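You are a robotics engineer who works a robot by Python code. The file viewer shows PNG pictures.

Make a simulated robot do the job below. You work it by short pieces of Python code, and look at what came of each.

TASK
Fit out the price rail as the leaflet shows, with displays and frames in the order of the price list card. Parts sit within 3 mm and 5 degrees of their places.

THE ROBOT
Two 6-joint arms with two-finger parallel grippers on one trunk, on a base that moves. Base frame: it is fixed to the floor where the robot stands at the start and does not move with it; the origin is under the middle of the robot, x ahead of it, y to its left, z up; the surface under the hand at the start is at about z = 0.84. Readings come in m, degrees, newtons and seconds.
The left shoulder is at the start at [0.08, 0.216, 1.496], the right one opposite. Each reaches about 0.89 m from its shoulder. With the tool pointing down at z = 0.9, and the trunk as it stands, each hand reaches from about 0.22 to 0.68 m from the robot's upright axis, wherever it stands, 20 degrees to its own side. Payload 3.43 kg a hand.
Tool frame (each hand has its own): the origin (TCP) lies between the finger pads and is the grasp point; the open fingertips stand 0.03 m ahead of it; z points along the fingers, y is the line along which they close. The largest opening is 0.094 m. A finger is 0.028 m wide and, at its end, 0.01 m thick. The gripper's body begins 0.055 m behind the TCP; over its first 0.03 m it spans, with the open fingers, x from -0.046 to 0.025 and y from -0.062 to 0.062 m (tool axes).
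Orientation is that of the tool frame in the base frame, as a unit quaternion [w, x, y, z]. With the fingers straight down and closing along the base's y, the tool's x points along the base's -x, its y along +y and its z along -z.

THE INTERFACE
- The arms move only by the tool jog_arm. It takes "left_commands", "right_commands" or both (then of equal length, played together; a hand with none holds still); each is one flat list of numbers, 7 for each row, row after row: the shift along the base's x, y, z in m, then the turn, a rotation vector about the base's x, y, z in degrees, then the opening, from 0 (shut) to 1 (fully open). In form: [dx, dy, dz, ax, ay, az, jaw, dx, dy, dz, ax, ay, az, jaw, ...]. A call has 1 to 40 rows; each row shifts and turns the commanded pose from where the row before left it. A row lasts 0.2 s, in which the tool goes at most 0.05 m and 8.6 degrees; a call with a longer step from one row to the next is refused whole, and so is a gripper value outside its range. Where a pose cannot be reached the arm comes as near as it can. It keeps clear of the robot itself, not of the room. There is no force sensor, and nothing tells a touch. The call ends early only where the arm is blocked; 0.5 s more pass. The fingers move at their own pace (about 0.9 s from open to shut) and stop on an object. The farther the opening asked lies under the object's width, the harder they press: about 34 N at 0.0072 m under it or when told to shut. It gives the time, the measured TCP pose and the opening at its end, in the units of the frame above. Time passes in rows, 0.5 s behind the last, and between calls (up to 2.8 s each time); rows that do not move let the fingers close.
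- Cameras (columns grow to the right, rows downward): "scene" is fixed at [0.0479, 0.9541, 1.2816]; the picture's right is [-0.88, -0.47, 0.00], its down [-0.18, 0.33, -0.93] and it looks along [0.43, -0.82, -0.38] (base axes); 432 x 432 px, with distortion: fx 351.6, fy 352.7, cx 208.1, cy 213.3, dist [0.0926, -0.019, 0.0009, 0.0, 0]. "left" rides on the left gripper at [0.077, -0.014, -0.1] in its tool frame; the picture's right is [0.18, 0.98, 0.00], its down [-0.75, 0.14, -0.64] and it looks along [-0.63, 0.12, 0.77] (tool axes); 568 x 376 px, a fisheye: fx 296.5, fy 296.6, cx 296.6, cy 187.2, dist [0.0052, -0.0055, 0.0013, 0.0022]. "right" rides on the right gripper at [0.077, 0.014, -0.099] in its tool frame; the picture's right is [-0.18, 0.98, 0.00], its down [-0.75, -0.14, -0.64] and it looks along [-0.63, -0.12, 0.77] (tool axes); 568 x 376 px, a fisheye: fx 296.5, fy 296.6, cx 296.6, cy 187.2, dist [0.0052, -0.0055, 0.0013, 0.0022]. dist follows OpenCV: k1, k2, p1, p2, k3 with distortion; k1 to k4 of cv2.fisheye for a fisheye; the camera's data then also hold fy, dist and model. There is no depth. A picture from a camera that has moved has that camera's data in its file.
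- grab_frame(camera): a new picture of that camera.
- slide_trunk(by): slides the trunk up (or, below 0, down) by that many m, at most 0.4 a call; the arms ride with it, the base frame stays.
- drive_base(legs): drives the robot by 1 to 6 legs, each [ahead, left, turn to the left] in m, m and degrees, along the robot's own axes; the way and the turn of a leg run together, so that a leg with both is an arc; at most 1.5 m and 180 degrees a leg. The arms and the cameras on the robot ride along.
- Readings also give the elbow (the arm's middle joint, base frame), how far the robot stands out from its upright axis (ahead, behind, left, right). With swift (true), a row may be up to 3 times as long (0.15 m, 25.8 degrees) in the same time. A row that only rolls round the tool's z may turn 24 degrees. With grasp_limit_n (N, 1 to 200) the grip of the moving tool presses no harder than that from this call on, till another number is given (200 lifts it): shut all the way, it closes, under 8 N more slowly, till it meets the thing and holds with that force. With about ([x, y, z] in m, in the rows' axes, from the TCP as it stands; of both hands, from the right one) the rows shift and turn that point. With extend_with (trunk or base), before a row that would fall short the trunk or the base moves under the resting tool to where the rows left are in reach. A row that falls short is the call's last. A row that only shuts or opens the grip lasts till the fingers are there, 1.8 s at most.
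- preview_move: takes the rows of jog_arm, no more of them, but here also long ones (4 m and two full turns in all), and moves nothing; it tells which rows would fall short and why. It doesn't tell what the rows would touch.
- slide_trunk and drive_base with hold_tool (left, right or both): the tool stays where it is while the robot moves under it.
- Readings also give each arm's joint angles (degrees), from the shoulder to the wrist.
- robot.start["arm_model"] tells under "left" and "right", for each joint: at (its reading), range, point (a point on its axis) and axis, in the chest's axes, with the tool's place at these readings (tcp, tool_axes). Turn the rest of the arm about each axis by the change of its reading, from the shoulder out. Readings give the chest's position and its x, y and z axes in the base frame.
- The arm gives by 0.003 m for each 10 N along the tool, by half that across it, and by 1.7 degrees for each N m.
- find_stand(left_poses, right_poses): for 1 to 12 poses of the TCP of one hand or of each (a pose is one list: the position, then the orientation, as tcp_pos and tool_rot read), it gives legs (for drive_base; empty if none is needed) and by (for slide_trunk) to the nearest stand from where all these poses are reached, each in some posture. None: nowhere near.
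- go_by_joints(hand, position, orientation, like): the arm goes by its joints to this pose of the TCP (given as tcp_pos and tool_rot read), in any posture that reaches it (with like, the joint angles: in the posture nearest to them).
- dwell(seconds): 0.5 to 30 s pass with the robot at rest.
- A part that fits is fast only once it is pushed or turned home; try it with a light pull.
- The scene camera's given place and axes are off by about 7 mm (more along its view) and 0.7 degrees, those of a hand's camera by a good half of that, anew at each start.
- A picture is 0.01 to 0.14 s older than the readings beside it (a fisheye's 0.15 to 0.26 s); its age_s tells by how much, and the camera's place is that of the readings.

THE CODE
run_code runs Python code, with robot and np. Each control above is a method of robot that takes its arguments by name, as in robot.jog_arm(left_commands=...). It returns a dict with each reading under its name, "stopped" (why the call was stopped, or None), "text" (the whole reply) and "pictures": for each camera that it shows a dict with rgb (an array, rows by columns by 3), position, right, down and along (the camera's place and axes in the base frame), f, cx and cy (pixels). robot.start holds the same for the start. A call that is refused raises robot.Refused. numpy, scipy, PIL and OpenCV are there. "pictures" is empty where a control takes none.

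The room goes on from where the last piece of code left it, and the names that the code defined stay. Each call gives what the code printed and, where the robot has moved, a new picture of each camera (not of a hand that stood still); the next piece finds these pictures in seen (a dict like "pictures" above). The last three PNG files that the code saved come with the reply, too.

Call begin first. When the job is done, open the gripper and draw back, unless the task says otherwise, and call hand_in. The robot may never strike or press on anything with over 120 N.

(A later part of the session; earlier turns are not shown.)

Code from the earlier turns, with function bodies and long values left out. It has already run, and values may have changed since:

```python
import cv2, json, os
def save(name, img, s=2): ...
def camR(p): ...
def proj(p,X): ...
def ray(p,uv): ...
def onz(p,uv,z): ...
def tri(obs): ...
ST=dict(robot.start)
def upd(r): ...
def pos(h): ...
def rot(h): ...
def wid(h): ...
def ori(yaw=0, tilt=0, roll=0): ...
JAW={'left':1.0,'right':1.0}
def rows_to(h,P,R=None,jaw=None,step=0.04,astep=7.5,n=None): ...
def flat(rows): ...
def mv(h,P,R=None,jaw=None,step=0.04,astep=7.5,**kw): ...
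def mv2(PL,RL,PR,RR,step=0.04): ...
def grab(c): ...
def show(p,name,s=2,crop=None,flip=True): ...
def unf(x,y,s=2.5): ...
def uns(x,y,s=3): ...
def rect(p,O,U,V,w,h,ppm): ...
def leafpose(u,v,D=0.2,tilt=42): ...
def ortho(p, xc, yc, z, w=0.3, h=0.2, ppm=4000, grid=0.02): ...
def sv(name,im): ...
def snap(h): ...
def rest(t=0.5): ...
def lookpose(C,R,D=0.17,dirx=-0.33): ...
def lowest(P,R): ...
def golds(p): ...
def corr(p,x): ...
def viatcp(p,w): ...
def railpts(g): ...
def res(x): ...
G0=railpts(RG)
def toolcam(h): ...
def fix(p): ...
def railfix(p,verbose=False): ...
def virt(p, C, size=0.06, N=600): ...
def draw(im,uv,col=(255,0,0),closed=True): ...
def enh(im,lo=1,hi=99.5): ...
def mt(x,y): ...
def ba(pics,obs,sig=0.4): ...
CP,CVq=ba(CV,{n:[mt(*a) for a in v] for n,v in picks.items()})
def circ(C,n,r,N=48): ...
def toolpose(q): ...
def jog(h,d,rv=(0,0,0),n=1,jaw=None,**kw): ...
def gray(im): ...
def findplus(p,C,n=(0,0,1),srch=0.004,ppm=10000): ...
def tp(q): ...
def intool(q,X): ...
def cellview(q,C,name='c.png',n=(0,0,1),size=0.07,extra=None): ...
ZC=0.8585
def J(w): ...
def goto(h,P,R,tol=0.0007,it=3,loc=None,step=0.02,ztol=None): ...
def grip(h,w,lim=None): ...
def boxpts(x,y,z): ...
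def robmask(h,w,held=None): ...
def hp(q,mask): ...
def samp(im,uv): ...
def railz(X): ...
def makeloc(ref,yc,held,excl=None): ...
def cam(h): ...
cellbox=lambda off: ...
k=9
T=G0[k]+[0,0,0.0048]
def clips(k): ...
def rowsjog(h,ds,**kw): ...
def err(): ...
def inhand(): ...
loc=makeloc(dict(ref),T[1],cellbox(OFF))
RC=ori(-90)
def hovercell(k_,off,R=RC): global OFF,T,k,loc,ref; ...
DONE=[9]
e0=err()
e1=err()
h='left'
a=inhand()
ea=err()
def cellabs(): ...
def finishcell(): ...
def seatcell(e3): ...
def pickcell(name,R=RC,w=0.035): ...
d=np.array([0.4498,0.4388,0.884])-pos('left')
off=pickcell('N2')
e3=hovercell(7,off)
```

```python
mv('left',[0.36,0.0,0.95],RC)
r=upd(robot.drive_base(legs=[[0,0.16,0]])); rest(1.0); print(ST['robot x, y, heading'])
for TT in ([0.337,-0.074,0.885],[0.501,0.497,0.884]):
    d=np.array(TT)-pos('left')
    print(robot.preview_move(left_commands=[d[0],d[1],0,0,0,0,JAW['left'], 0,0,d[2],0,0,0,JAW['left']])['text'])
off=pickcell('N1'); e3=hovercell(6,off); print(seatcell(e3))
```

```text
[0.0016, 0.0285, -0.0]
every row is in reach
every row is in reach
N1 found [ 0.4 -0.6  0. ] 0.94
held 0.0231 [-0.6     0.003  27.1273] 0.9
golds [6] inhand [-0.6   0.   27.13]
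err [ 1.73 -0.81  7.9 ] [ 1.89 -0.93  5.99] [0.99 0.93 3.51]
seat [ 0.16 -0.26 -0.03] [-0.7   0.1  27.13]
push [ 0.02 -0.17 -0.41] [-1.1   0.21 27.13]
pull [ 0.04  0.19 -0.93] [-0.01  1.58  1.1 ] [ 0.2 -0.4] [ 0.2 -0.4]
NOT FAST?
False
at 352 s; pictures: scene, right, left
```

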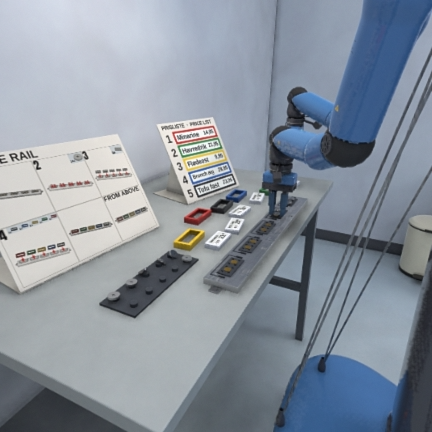

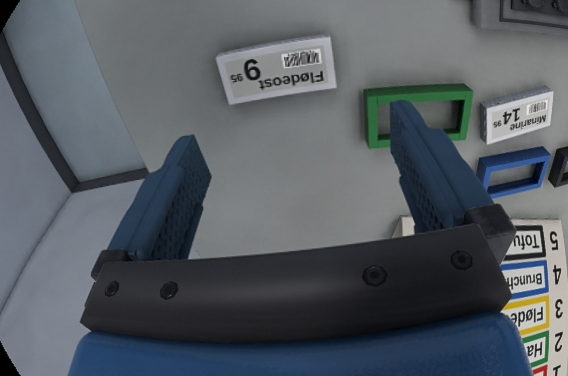

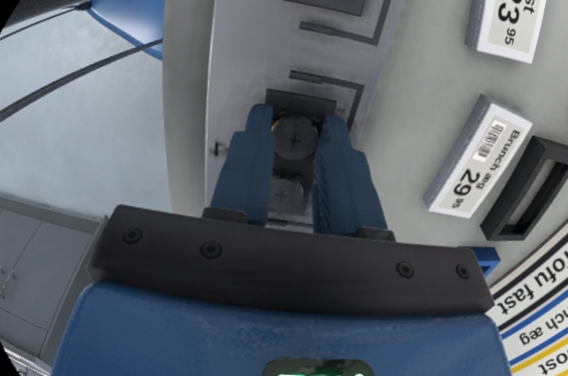

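```python
rowsjog('left',[(0,0,0.001)]*2); rest(0.5); print(err(),cellabs(),inhand(),wid('left'))
```

```text
[0.0953 1.1583 2.968 ] [ 0.2 -0.3] [-0.3  -0.2  27.13] 0.0239
at 353 s; pictures: scene
```

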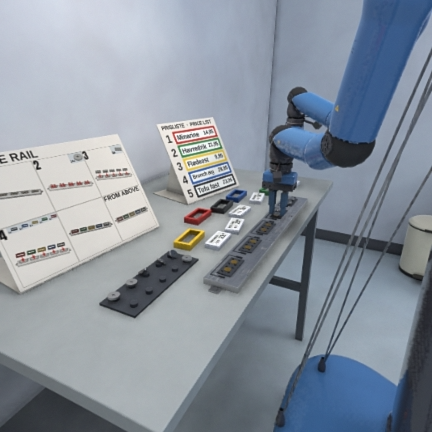

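```python
finishcell()
def seatcell(e3):
    h='left'
    rowsjog(h,[(-e3[0]/3000,-e3[1]/3000,0)]+[(0,0,-(e3[2]+0.7)/4000)]*4); rest(0.5); e=err(); print('seat',np.round(e,2),inhand())
    if e[2]>1.3: print('HIGH'); return False
    rowsjog(h,[(0,0,-0.001)]*5); rest(0.7); print('push',np.round(err(),2),inhand()); a=cellabs()
    rowsjog(h,[(0,0,0.0015)]*3); grip(h,0,1); rest(0.5); ea=err()
    rowsjog(h,[(0,0,0.001)]*6); rest(0.5); b=cellabs(); eb=err()
    print('pull',np.round(ea,2),np.round(eb,2),np.round(a,2),np.round(b,2))
    if np.abs(a-b).max()>0.45 or eb[2]<2.5: print('NOT FAST?'); return False
    finishcell(); return True
for n,kk in (('F1',5),('F2',4)):
    off=pickcell(n); e3=hovercell(kk,off); ok=seatcell(e3); print(ok)
    if not ok: break
```

```text
cell 6 [ 0.3 -0.2  5.2] 0.88
F1 found [ 1.5 -0.4  0. ] 0.94
held 0.0232 [ 0.1999  0.1002 26.4228] 0.89
golds [4, 5] inhand [ 0.2   0.1  26.42]
err [ 0.47 -1.03  6.33] [ 0.15 -0.1   4.98] [ 0.16 -0.14  5.03]
seat [-0.1  -0.02  0.33] [ 0.1   0.1  26.42]
push [-0.09 -0.08  0.26] [ 0.2   0.1  26.42]
pull [ 0.   -0.31  0.19] [-0.35  0.28  4.94] [ 0.  -0.3] [ 0.  -2.5]
NOT FAST?
False
at 383 s; pictures: scene, left
```

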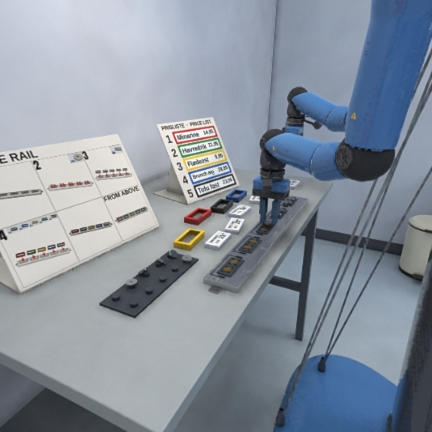

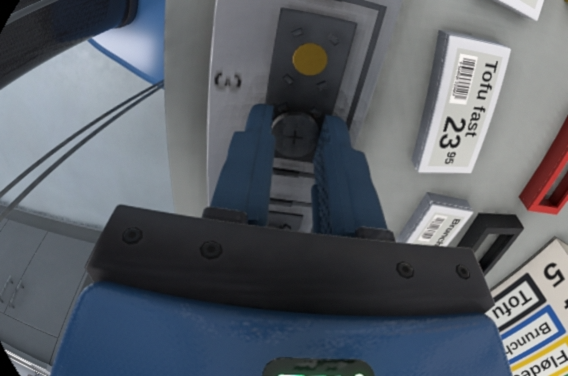

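```python
grip('left',0,35)
rowsjog('left',[(0,0,0.01)]*2); rest(0.5); e0=err()
rowsjog('left',[(0,0,-0.01)]*2); rest(0.5); e1=err(); print(e0,e1,inhand())
rowsjog('left',[(0.0003,0.0,0)]+[(0,0,-0.001)]*5); rest(0.5); print(err(),inhand(),cellabs())
for i in range(7):
    r=rowsjog('left',[(0,0,-0.001)]); rest(0.5); print(err(),inhand(),cellabs(),wid('left'))
```

```text
[-2.4546 -0.7229 23.6394] [-1.3329 -0.6615  4.7545] [ 0.3  -0.   26.42]
[0.1108 0.0446 0.8534] [ 0.3  -0.   26.42] [ 0.1 -0.3]
[0.1151 0.0388 0.8592] [ 0.3  -0.   26.42] [ 0.1 -0.4] 0.0227
[0.1169 0.0422 0.8698] [ 0.3  -0.   26.42] [ 0.1 -0.4] 0.0227
[0.119  0.0445 0.8749] [ 0.3  -0.   26.42] [ 0.1 -0.4] 0.0227
[0.103  0.0328 0.8499] [ 0.3  -0.   26.42] [ 0.1 -0.4] 0.0227
[0.1034 0.0333 0.8572] [ 0.3  -0.   26.42] [ 0.1 -0.4] 0.0227
[0.103  0.0306 0.8515] [ 0.3  -0.   26.42] [ 0.1 -0.4] 0.0227
[0.1218 0.0313 0.6723] [ 0.2   0.   26.42] [ 0.1 -0.3] 0.0227
at 394 s; pictures: scene, left
```

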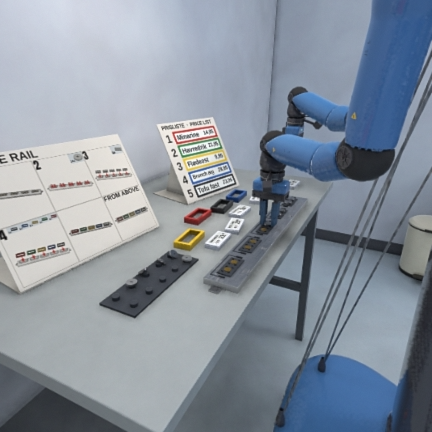

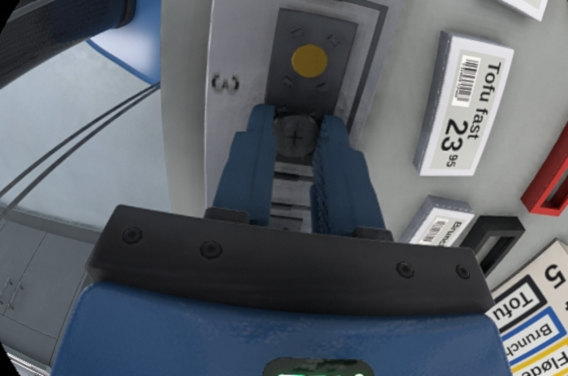

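```python
rowsjog('left',[(0,0,0.002)]*3); finishcell()
def seatcell(e3):
    h='left'
    rowsjog(h,[(-e3[0]/3000,-e3[1]/3000,0)]+[(0,0,-(e3[2]+0.7)/4000)]*4); rest(0.5); e=err(); print('seat',np.round(e,2),inhand(),np.round(cellabs(),2))
    if e[2]>1.4: print('HIGH'); return False
    rowsjog(h,[(0,0,-0.001)]*5); rest(0.7); a=cellabs(); print('push',np.round(err(),2),inhand(),np.round(a,2))
    if np.abs(a-[0.15,-0.33]).max()>0.4: print('OFF SPOT'); return False
    rowsjog(h,[(0,0,0.0012)]*3)
    finishcell(); return True
off=pickcell('F2'); e3=hovercell(4,off); ok=seatcell(e3); print(ok)
```

```text
cell 5 [ 0.2 -0.2  5.2] 0.92
F2 found [ 0.7 -1.1  0. ] 0.94
held 0.0232 [ 1.1997  0.104  27.4337] 0.88
golds [4] inhand [ 1.2   0.1  27.43]
err [ 0.41 -0.19 10.94] [ 0.03 -1.    5.36] [0.63 0.34 4.16]
seat [ 0.15 -0.26  0.26] [ 1.1   0.1  27.43] [ 0.2 -0.5]
push [ 0.13 -0.27  0.1 ] [ 1.    0.2  27.43] [ 0.2 -0.5]
cell 4 [ 0.3 -0.3  5.2] 0.91
True
at 427 s; pictures: scene, left
```

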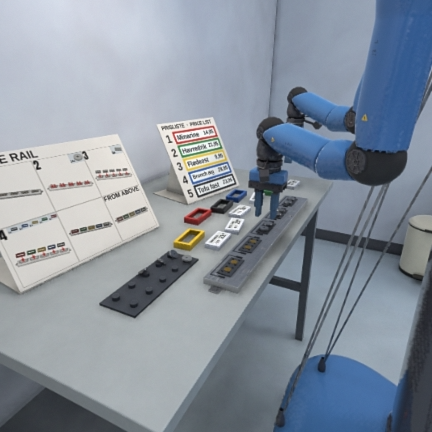

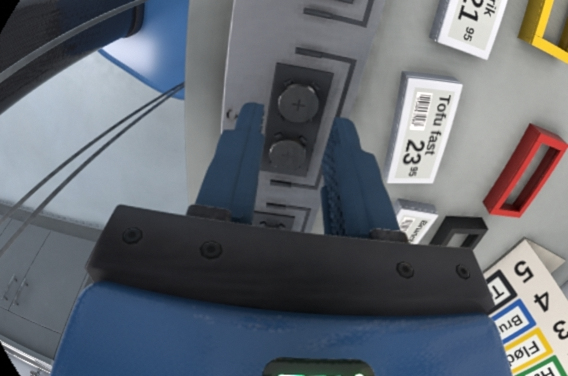

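```python
off=pickcell('N5',w=0.032); e3=hovercell(3,off); ok=seatcell(e3); print(ok)
if ok:
    TV=[]
    mv('left',[0.42,0.3,0.94],ori(-45),jaw=1.0)
    for C,(y,t,ro),D in [([0.497,0.34,0.852],(0,-5,0),0.16),([0.497,0.31,0.852],(0,35,0),0.13),([0.497,0.345,0.852],(-90,25,0),0.16),([0.497,0.32,0.852],(-50,15,0),0.15),([0.497,0.33,0.852],(90,25,0),0.16),([0.50,0.36,0.852],(135,5,0),0.16)]:
        R=ori(y,t,ro); P=lookpose(C,R,D,dirx=-0.42); P[2]+=max(0,0.885-lowest(P,R))
        mv('left',pos('left')+[0,0,0.02])
        r=mv('left',P+[0,0,0.02],R); mv('left',P,R); rest(); TV.append(cam('left')); print(P,pos('left'))
    ims=[p['rgb'][::-1,::-1][130:] for p in TV]
    save('m.png',np.vstack([np.hstack(ims[i:i+2]) for i in range(0,6,2)]),1.6)
```

```text
N5 found [ 1.6 -0.7  0. ] 0.93
held 0.023 [-0.8997  0.1026 25.9192] 0.9
golds [2, 3] inhand [-0.9   0.1  25.92]
err [ 1.14 -1.77  8.19] [ 1.4  -1.85  7.06] [-0.32 -0.48  3.56]
seat [-0.1   0.14  0.7 ] [-0.9   0.1  25.92] [-0.1 -0.3]
push [-0.09  0.12  0.59] [-0.8   0.1  25.92] [-0.1 -0.2]
cell 3 [ 0.2 -0.4  5.2] 0.9
True
[0.5127 0.34   0.9161] [0.5129 0.3398 0.9146]
[0.5059 0.31   0.9176] [0.5083 0.3099 0.9166]
[0.497  0.3538 0.9181] [0.4982 0.3559 0.9194]
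[0.5007 0.3156 0.9176] [0.5019 0.3159 0.9186]
[0.497  0.3212 0.9181] [0.4995 0.3203 0.9184]
[0.4946 0.3654 0.9161] [0.4945 0.3644 0.9148]
at 478 s; pictures: scene, left, m.png
```

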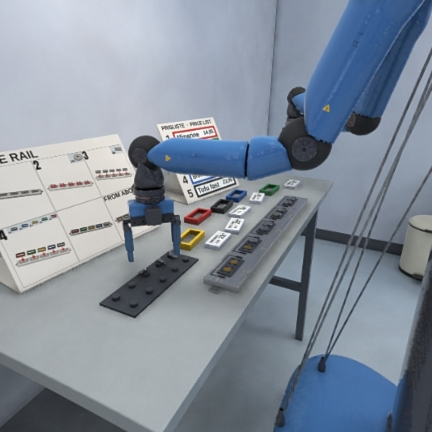

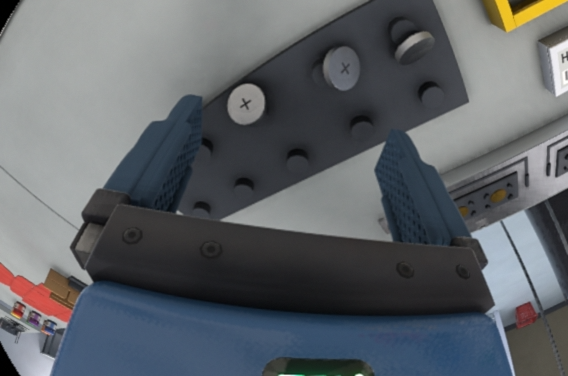

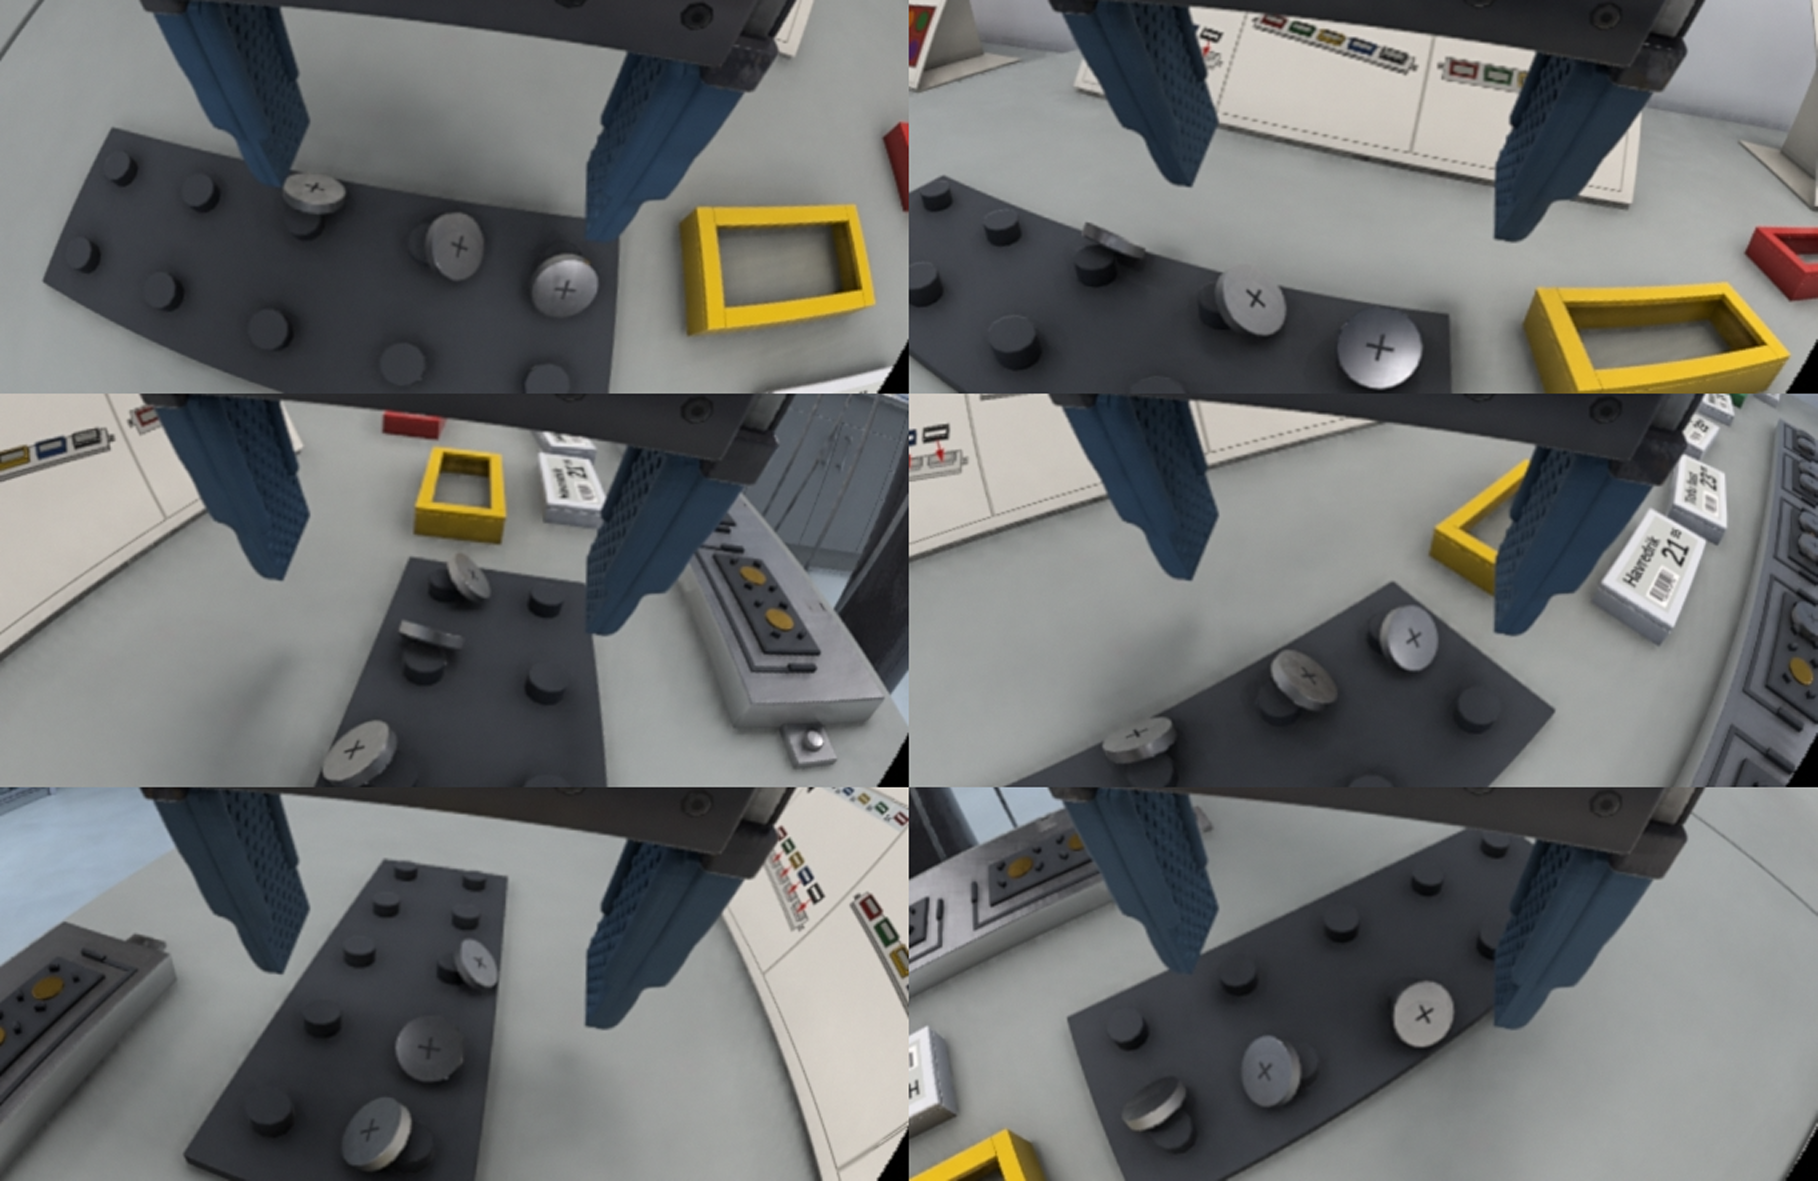

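```python
picks={'F3':[(314,187),(354,748),(1138,733),(480,961),(1424,1013)],'F4':[(459,246),(1256,298),(1309,676),(429,1048),(1264,1071)],'F5':[(566,288),(1380,347),(1413,637),(370,1129)],
'mA':[(112,128),(943,176),(507,877)],'mB':[(44,281),(385,859)],'mC':[(1449,314),(410,557),(1393,582)],'mD':[(1554,710),(186,1153),(1068,1018)],
'pN4':[(402,364),(546,681),(322,1016),(1238,972)],'pN3':[(268,327),(1013,336),(360,948),(1341,920)]}
TP,TVq=ba(TV,{n:[mt(*a) for a in v] for n,v in picks.items()})
for n in TP: print(n,TP[n])
def nvec(az,t): az,t=np.radians([az,t]); return np.array([np.cos(az)*np.sin(t),np.sin(az)*np.sin(t),np.cos(t)])
GM=[]
for p in TVq:
    g=cv2.GaussianBlur(np.log(p['rgb'].astype(np.float32)+10),(0,0),0.7)
    GM.append(np.sqrt((cv2.Sobel(g,cv2.CV_32F,1,0)**2+cv2.Sobel(g,cv2.CV_32F,0,1)**2).sum(2)))
from scipy.optimize import minimize
def cylscore(C,n,pics,gms):
    s=0
    for p,gm in zip(pics,gms):
        for dz,sg in ((0,1),(-0.005,-1)):
            X=circ(C+dz*n,n,0.01225); rad=X-(C+dz*n); v=p['position']-X
            vis=((rad*v).sum(1)>0)|(sg*(v@n)>0)
            uv=proj(p,X[vis]); ok=(uv[:,1]>2)&(uv[:,1]<200)
            s+=np.sqrt(samp(gm,uv[ok])).sum()/max(1,ok.sum())*(1 if sg>0 else 0.5)
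    return s
TN={}
for n,az in (('F3',-10),('F4',-85),('F5',-155)):
    best=max(((cylscore(TP[n],nvec(a,t),TVq,GM),a,t) for a in np.arange(az-30,az+31,3) for t in np.arange(26,56,2)))
    o=minimize(lambda x:-cylscore(TP[n]+x[2:]/5000,nvec(x[0],x[1]),TVq,GM),[best[1],best[2],0,0,0],method='Powell')
    print(n,best,o.x,-o.fun); TN[n]=(o.x[0],o.x[1]); TP[n+'c']=TP[n]+o.x[2:]/5000
rows=[]
for n in TN:
    row=[]
    for p in TVq:
        nn=nvec(*TN[n]); C=TP[n+'c']; im,to,_=virt(p,C,0.042,300); im=enh(im)
        draw(im,to(circ(C,nn,0.01225))); draw(im,to(circ(C-0.005*nn,nn,0.01225)),(0,255,0)); row.append(im)
    rows.append(np.hstack(row))
sv('m.png',np.vstack(rows))
```

```text
rms 0.2457186492402471
F3 [0.5116 0.3895 0.8575]
F4 [0.4992 0.3306 0.8572]
F5 [0.4887 0.2911 0.8575]
mA [0.5213 0.5161 0.8447]
mB [0.4334 0.5141 0.8458]
mC [0.5212 0.2681 0.8456]
mD [0.4335 0.2685 0.8454]
pN4 [0.4542 0.3424 0.8509]
pN3 [0.4547 0.3921 0.8523]
F3 (np.float64(13.709766408671504), np.int64(-10), np.int64(42)) [-9.1265 43.1026  1.2827  1.1687 -3.1565] 14.16141534179208
F4 (np.float64(12.455986864481991), np.int64(-100), np.int64(44)) [-98.739   44.0559   0.0129   0.063    1.0307] 12.541755465074855
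F5 (np.float64(13.807874121433503), np.int64(-170), np.int64(44)) [-169.0735   44.0039   -1.2197   -0.3435   -0.5471] 14.05870474515696
at 478 s; pictures: m.png
```

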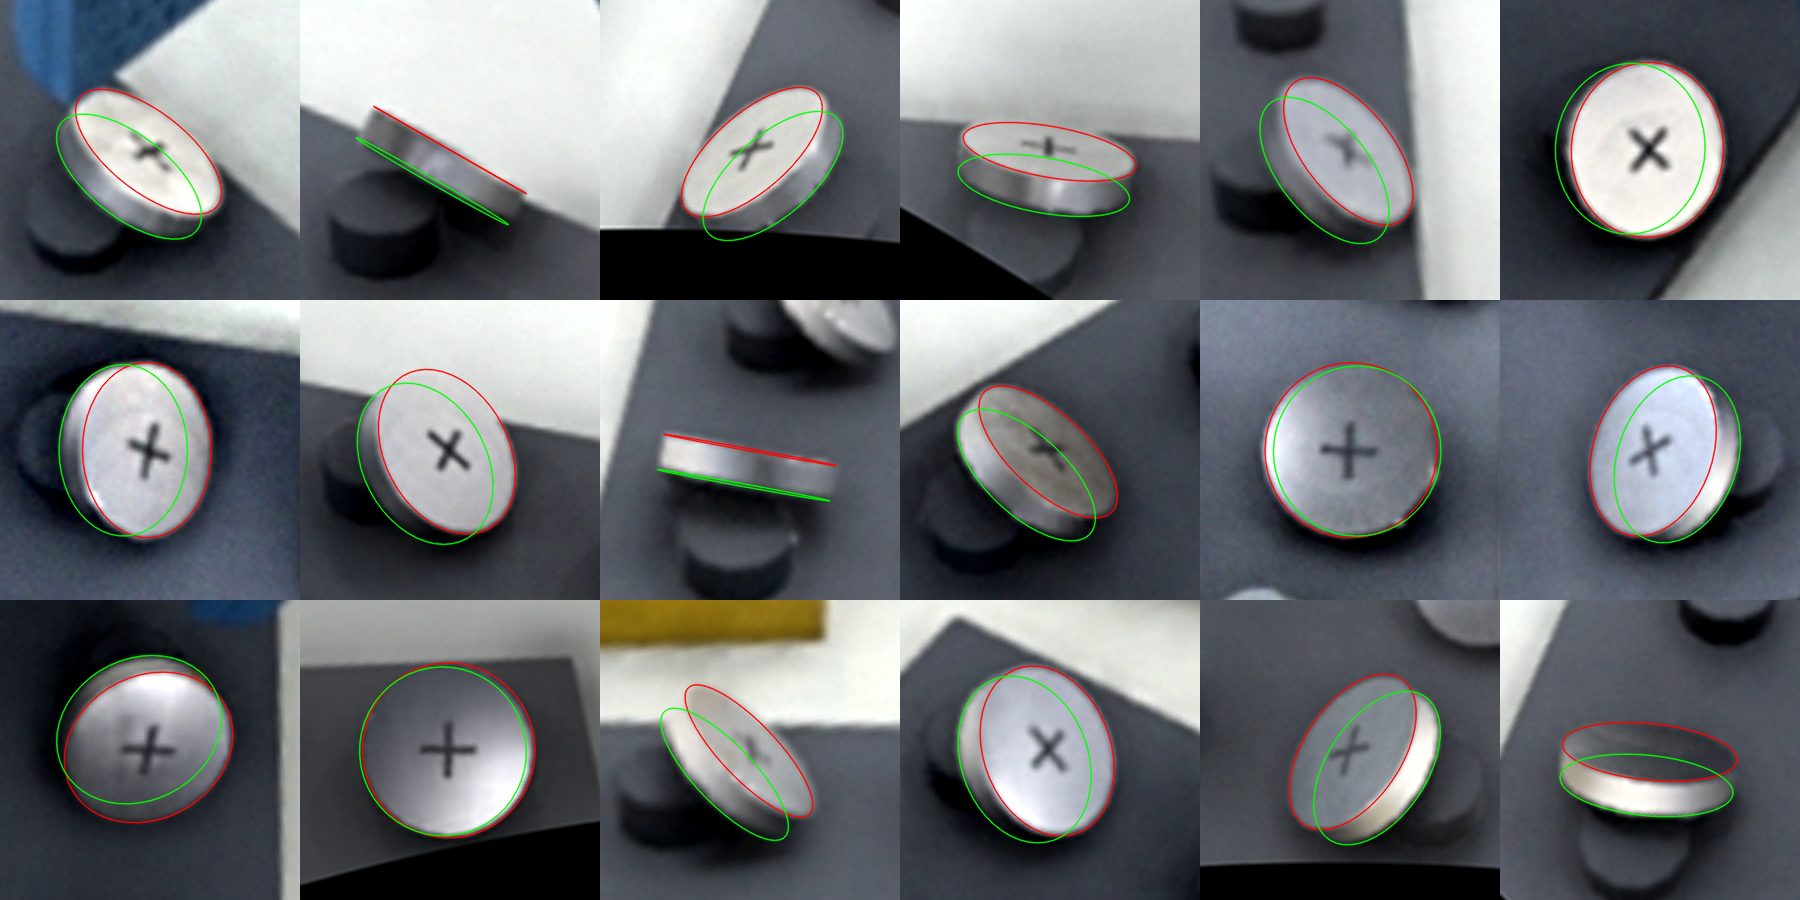

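```python
PIN=np.array([0,0,0.0262])
def tiltapproach(n,yaw,t):
    global R,nn,Cm
    h='left'; nn=nvec(TN[n][0],44); Cm=TP[n]-0.00235*nn; R=ori(yaw,t); P=Cm-R.apply(PIN); zt=R.apply([0,0,1])
    print('lowest',lowest(P,R))
    mv(h,np.r_[pos(h)[:2],0.94],jaw=J(0.035))
    mv(h,P-zt*0.06,R,step=0.03); 
    r=mv(h,P-zt*0.022,R,step=0.012); rest(0.5)
    if 'short' in r['text']: print(r['text'])
    q=goto(h,P-zt*0.022,R,tol=0.001,it=2)
    q=goto(h,P,R,tol=0.0009,it=3,step=0.005)
    print('in tool',intool(q,Cm)*1000,(toolpose(q)[1]*R.inv()).as_rotvec(degrees=True),ST['left_joint angles'])
    cellview(q,TP[n],n=nn,size=0.08); return q
q=tiltapproach('F4',-99,-22)
```

```text
lowest 0.846698581184671
t: 481.4
left_tcp_pos: [0.4943, 0.342, 0.9394]
left_tool_rot: [-0.068, 0.997, 0.023, 0.04]
left_width: 0.0351
left_joint angles: [9.8, 7.9, 0.0, 88.9, -7.1, -91.1, 172.3]
left_elbow: [0.1646, 0.257, 1.1408]
left hand out of reach, approached as far as the arm can: row 1 (row 1: joint 6 at its end (1 is at the shoulder); short by 0.005 m and 7.0 degrees)
right_tcp_pos: [0.4014, -0.4435, 0.9791]
right_tool_rot: [0.0, -0.002, 1.0, 0.002]
right_width: 0.094
right_joint angles: [38.7, 8.8, 0.0, 95.5, 0.1, -104.4, -38.6]
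right_elbow: [0.1538, -0.2459, 1.1444]
left joints allow a turn about the tool's z of: [340.0, 0.0]
trunk travel left (down, up): [-0.827, 0.013]
robot x, y, heading: [0.0016, 0.0285, -0.0]
stands out: [0.591, 0.333, 0.354, 0.533]
chest position: [-0.0011, 0.0263, 1.4956]
chest axes: [[1.0, 0.0037, -0.0002], [-0.0037, 1.0, 0.0001], [0.0002, -0.0001, 1.0]]
in tool [-3.113  24.9324 81.7814] [ -6.1976  18.6074 -74.9838] [10.5, 7.7, 0.0, 89.1, -6.8, -90.5, 172.6]
at 487 s; pictures: scene, left, c.png
```

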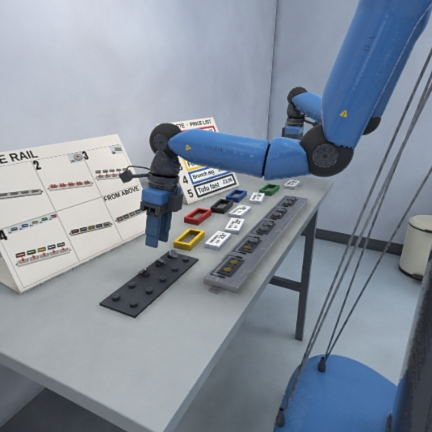

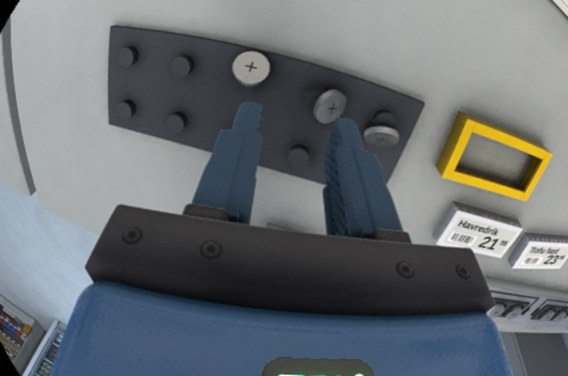

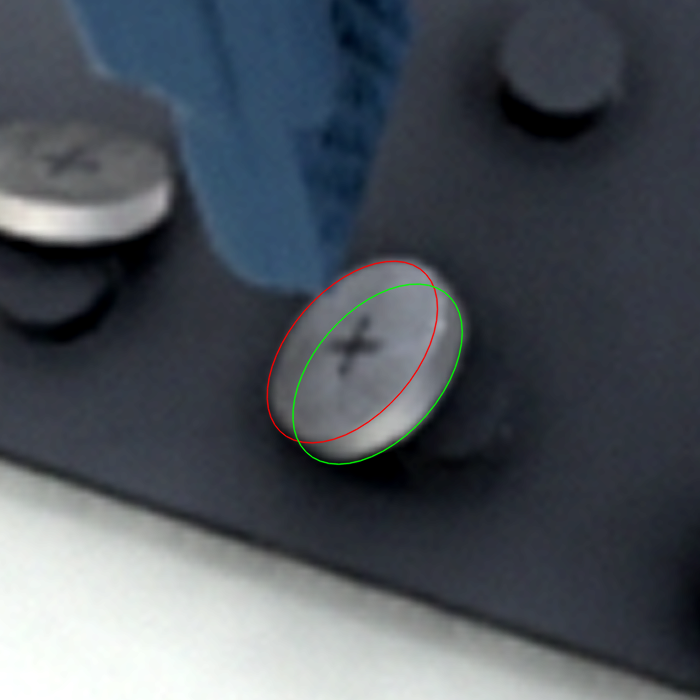

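```python
def upd(r):
    for k_,v in r.items():
        if k_!='pictures': ST[k_]=v
    if r.get('stopped'): raise RuntimeError('STOPPED: '+str(r['stopped'])+'\n'+r['text'])
    if 'out of reach' in r['text']: raise RuntimeError(r['text'])
    return r
for y in (90,0,-80): mv('left',[0.495,0.33,0.945],ori(y))
print(ST['left_joint angles'])
q=tiltapproach('F4',-99,-22)
```

```text
[11.6, 11.1, 0.0, 86.1, -0.3, -97.6, -92.2]
lowest 0.846698581184671
in tool [-0.148   0.3015 26.347 ] [0.1201 0.4079 0.0085] [0.4, 9.5, 0.0, 73.8, -22.1, -80.6, -96.6]
at 504 s; pictures: scene, left, c.png
```

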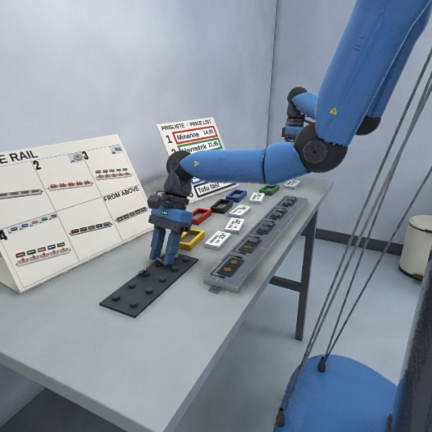

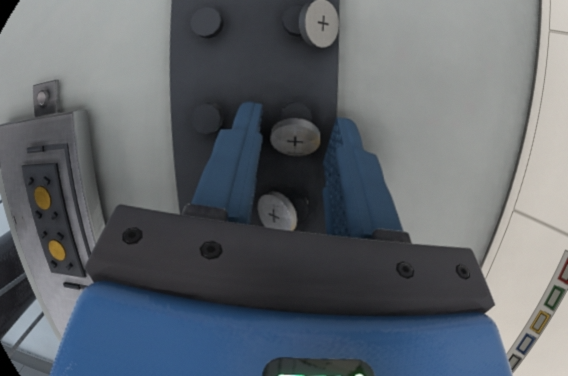

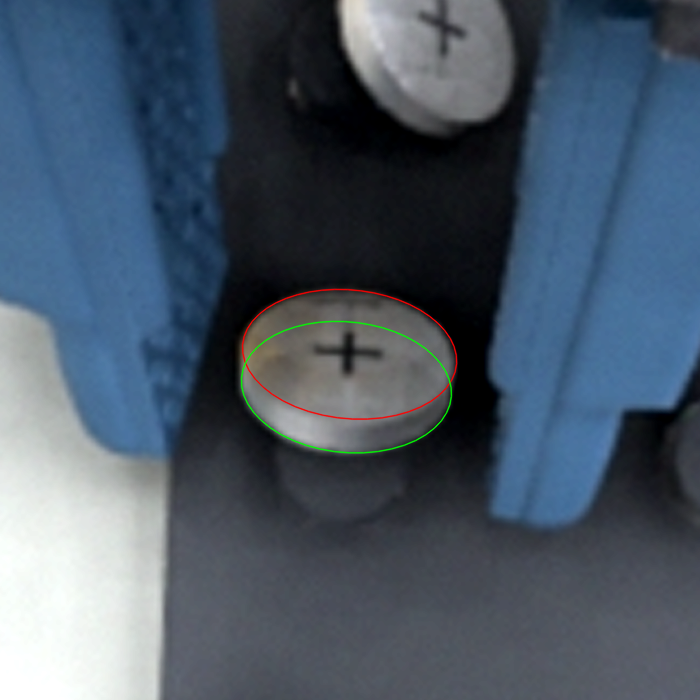

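```python
def tiltlift(n,yaw2,t2,post):
    global R2,Pd,ct,nt
    h='left'
    grip(h,0,8); grip(h,0,15); rest(0.5); q=cam(h); P,Rn=toolpose(q)
    nt=Rn.inv().apply(nn); c0=intool(q,TP[n])
    jog(h,(0,0,0.035),n=4); rest(0.5); q=cam(h); P,Rn=toolpose(q)
    C5,v=findplus(q,P+Rn.apply(c0),Rn.apply(nt)); ct=intool(q,C5); print(wid(h),c0*1000,ct*1000,v,nt)
    a=cellview(q,C5,None,n=Rn.apply(nt))
    R2=ori(yaw2,t2); print('normal',R2.apply(nt))
    Pd=np.r_[CP[post][:2],ZC]-R2.apply(ct); print('lowest',lowest(Pd,R2))
    mv(h,Pd+[0,0,0.04],R2,step=0.025); rest(0.5)
    q=goto(h,Pd+[0,0,0.012],R2,tol=0.001,it=3,step=0.01); P,Rn=toolpose(q)
    b=cellview(q,P+Rn.apply(ct),None,n=Rn.apply(nt),extra=[circ(np.r_[CP[post][:2],0.8537],[0,0,1],0.007)])
    sv('c.png',np.hstack([a,b]))
CP['N3'][0]+=0.0007
tiltlift('F4',-90,22,'N3')
```

```text
0.0233 [-1.1936  0.7986 23.6516] [-1.9255  0.0874 23.9487] 0.9001919627189636 [-0.3737 -0.0029 -0.9276]
normal [-0.0029  0.001   1.    ]
lowest 0.8469235611229594
at 512 s; pictures: scene, left, c.png
```

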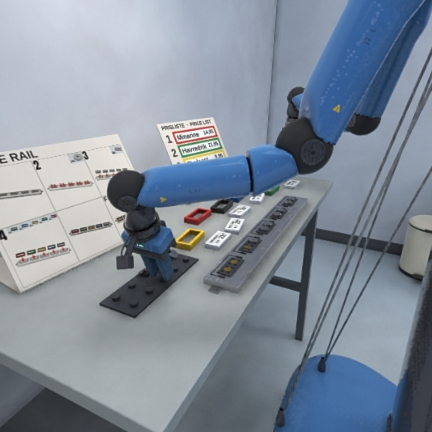

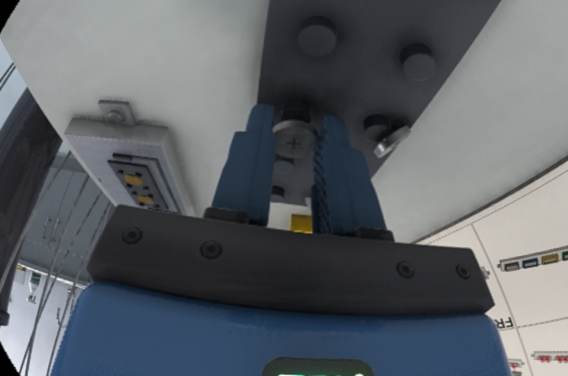

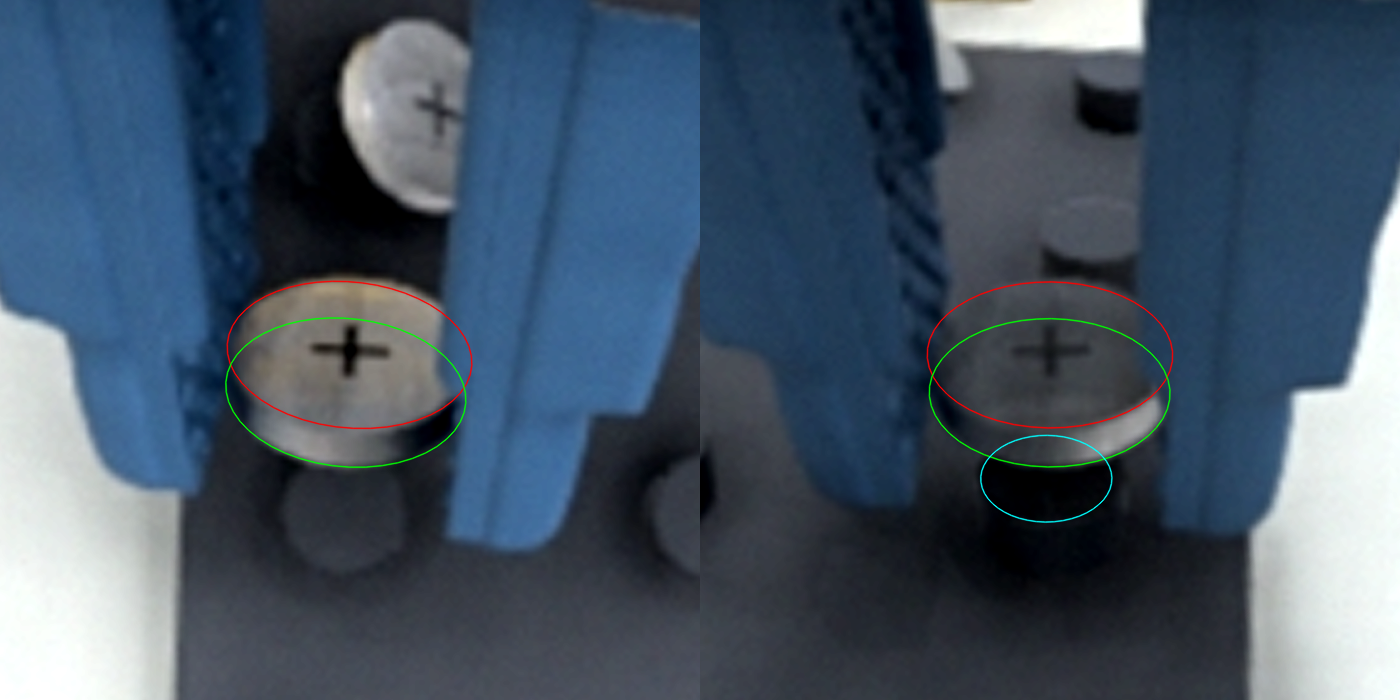

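```python
def tiltdown(post):
    h='left'
    q=goto(h,Pd+[0,0,0.003],R2,tol=0.001,it=2,step=0.004); e=Pd-tp(q)
    rowsjog(h,[(0,0,e[2]/3)]*3); rest(0.5); print('down',(tp(cam(h))-Pd)*1000)
    grip(h,0.027); grip(h,0.035); jog(h,(0,0,0.03),n=4); rest(0.5)
    q=cam(h); C5,v=findplus(q,np.r_[CP[post][:2],ZC]); print((C5-CP[post])*1000,v); cellview(q,C5)
tiltdown('N3')
off=pickcell('N3'); e3=hovercell(2,off); ok=seatcell(e3); print(ok)
```

```text
down [-0.0369 -1.6207  1.6808]
[ 0.8   -1.5   -0.022] 0.8600926995277405
N3 found [ 0.5 -1.8  0. ] 0.94
held 0.0231 [-0.1     0.1    26.8052] 0.87
golds [2] inhand [-0.1   0.1  26.81]
err [ 1.53 -0.36  6.99] [0.57 0.02 5.68] [-0.22 -0.53  4.38]
seat [ 0.01 -0.21 -0.04] [-0.2   0.2  26.81] [ 0.  -0.2]
push [ 0.06 -0.18 -0.52] [-0.4   0.2  26.81] [ 0.1 -0.2]
cell 2 [ 0.1 -0.1  5.2] 0.89
True
at 543 s; pictures: scene, left, c.png
```

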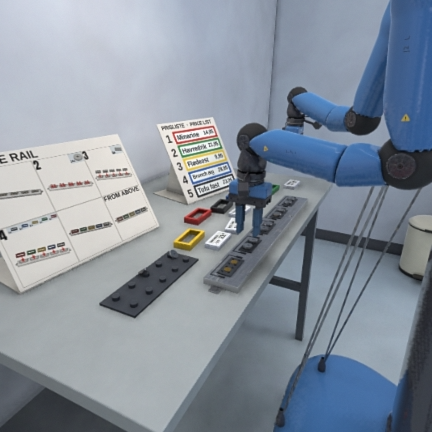

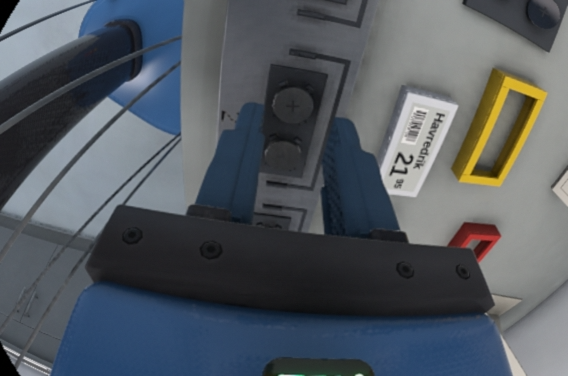

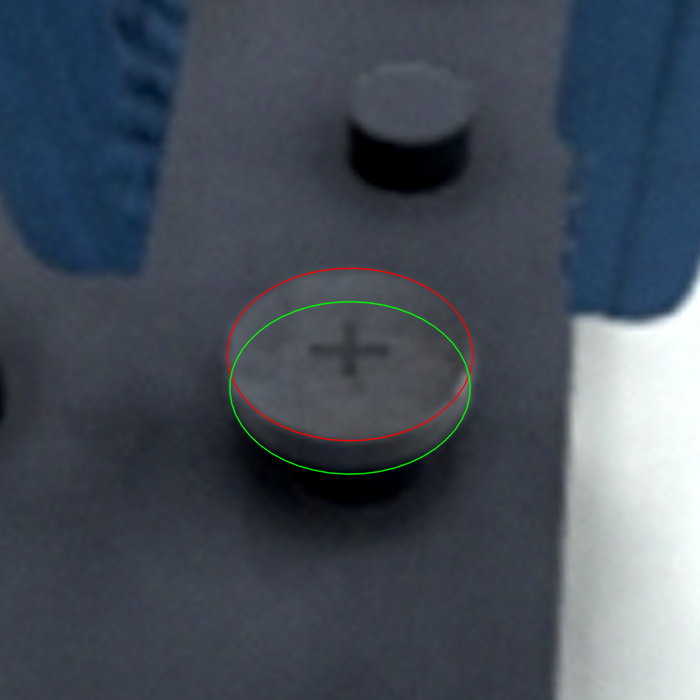

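```python
q=tiltapproach('F5',11,22)
```

```text
lowest 0.8470177339132724
in tool [ 0.2424 -0.1241 26.3821] [0.1968 0.1825 0.3007] [5.2, -3.5, 0.0, 89.2, -2.7, -64.0, 6.6]
at 555 s; pictures: scene, left, c.png
```

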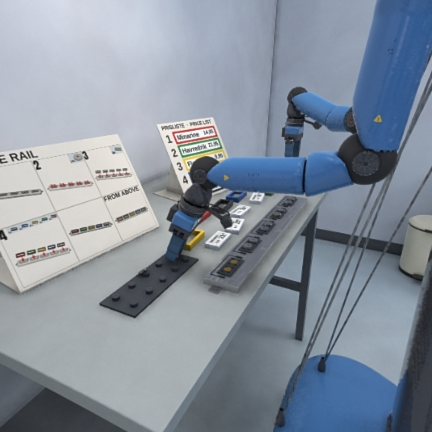

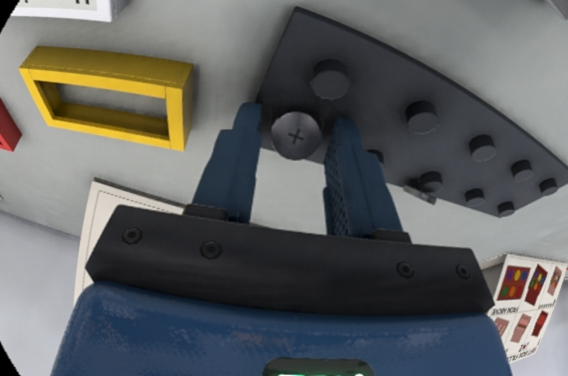

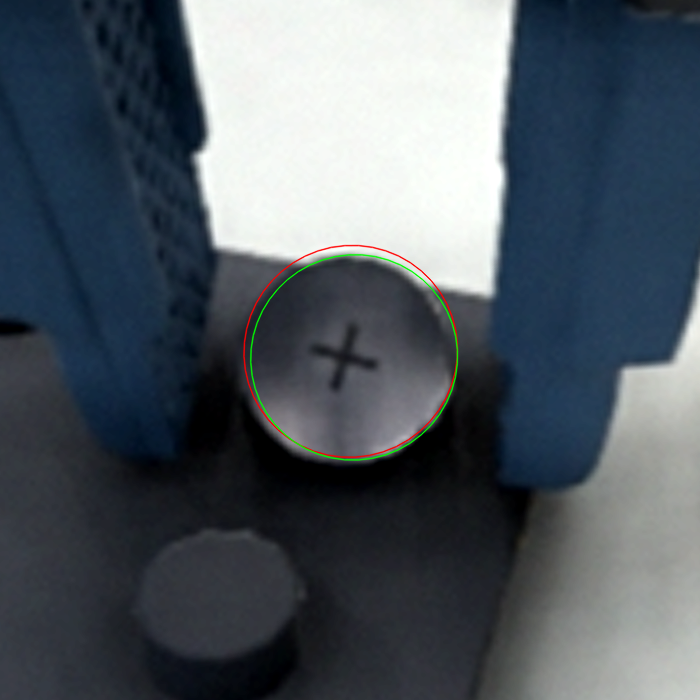

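```python
tiltlift('F5',-90,-22,'N3')
```

```text
0.0231 [ 0.862  -0.4449 23.9265] [ 1.5685  0.1758 24.219 ] 0.8934503197669983 [ 0.377   0.0075 -0.9262]
normal [0.0075 0.0025 1.    ]
lowest 0.8473079119159311
at 566 s; pictures: scene, left, c.png
```

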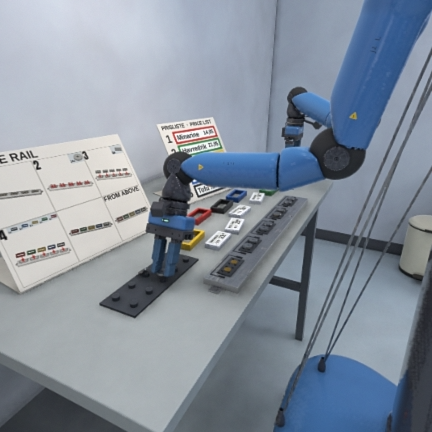

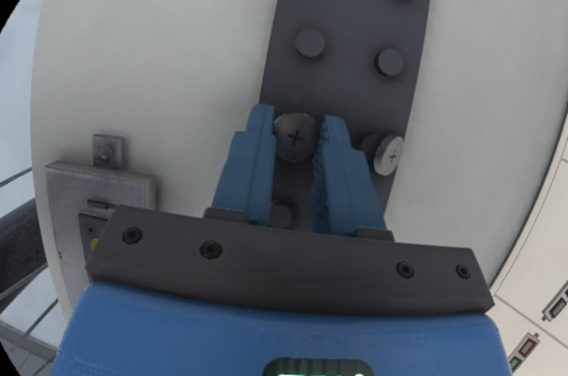

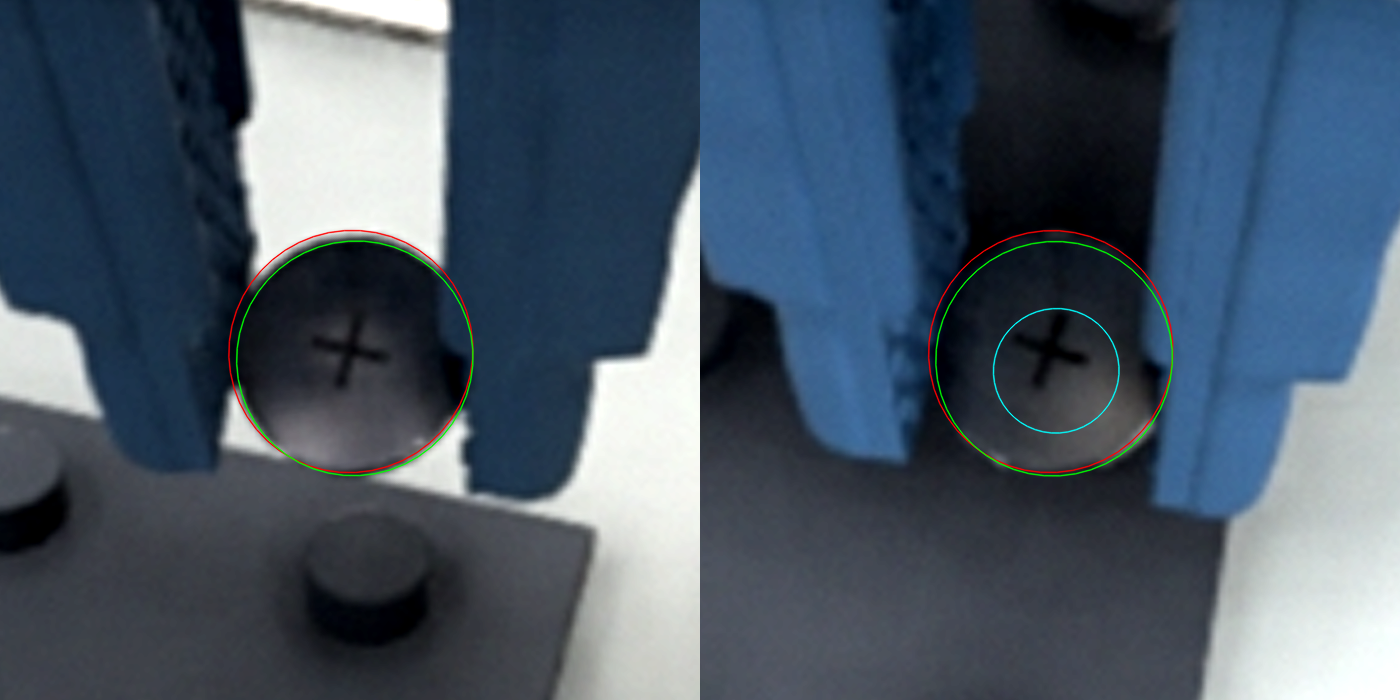

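```python
tiltdown('N3')
off=pickcell('N3'); e3=hovercell(1,off); ok=seatcell(e3); print(ok)
if ok: q=tiltapproach('F3',-9,-22)
```

```text
down [-1.8079  0.2665  0.4334]
[-1.9    0.7   -0.022] 0.9470232725143433
N3 found [-1.7  0.4  0. ] 0.95
held 0.0229 [ 0.2999  0.1003 26.4342] 0.88
golds [0, 1] inhand [ 0.3   0.2  26.43]
err [ 1.36 -0.88  7.47] [ 0.54 -0.84  5.79] [ 0.23 -0.11  4.45]
seat [ 0.01 -0.15 -0.04] [ 0.3   0.2  26.43] [ 0.1 -0.2]
push [ 0.05 -0.13 -0.07] [ 0.2   0.2  26.43] [ 0.1 -0.1]
cell 1 [ 0.2 -0.2  5.2] 0.91
True
lowest 0.847001146697093
in tool [ 0.8734 -0.0551 25.7687] [0.1345 0.0744 0.124 ] [14.3, 42.4, 0.0, 19.3, -8.7, -82.2, -20.7]
at 605 s; pictures: scene, left, c.png
```

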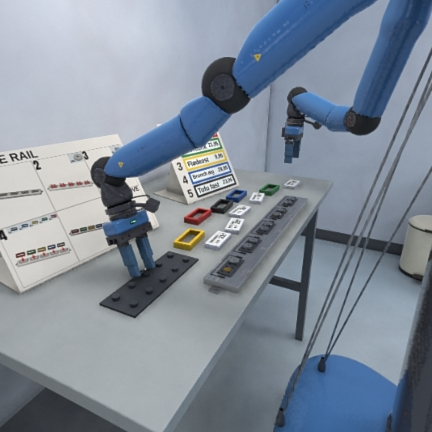

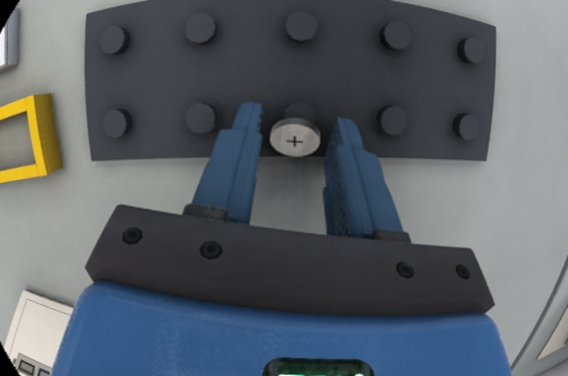

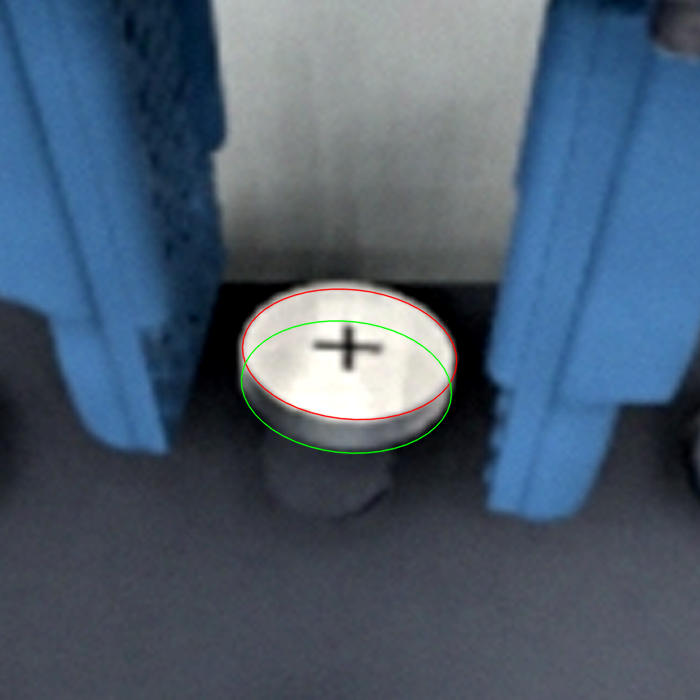

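```python
tiltlift('F3',-90,22,'N3')
```

```text
0.0233 [-1.4272 -0.3464 23.0903] [ 0.7051 -0.1603 22.225 ] 0.9041009545326233 [-0.3762  0.0016 -0.9265]
normal [ 0.0016 -0.0017  1.    ]
lowest 0.8463107733275272
at 617 s; pictures: scene, left, c.png
```

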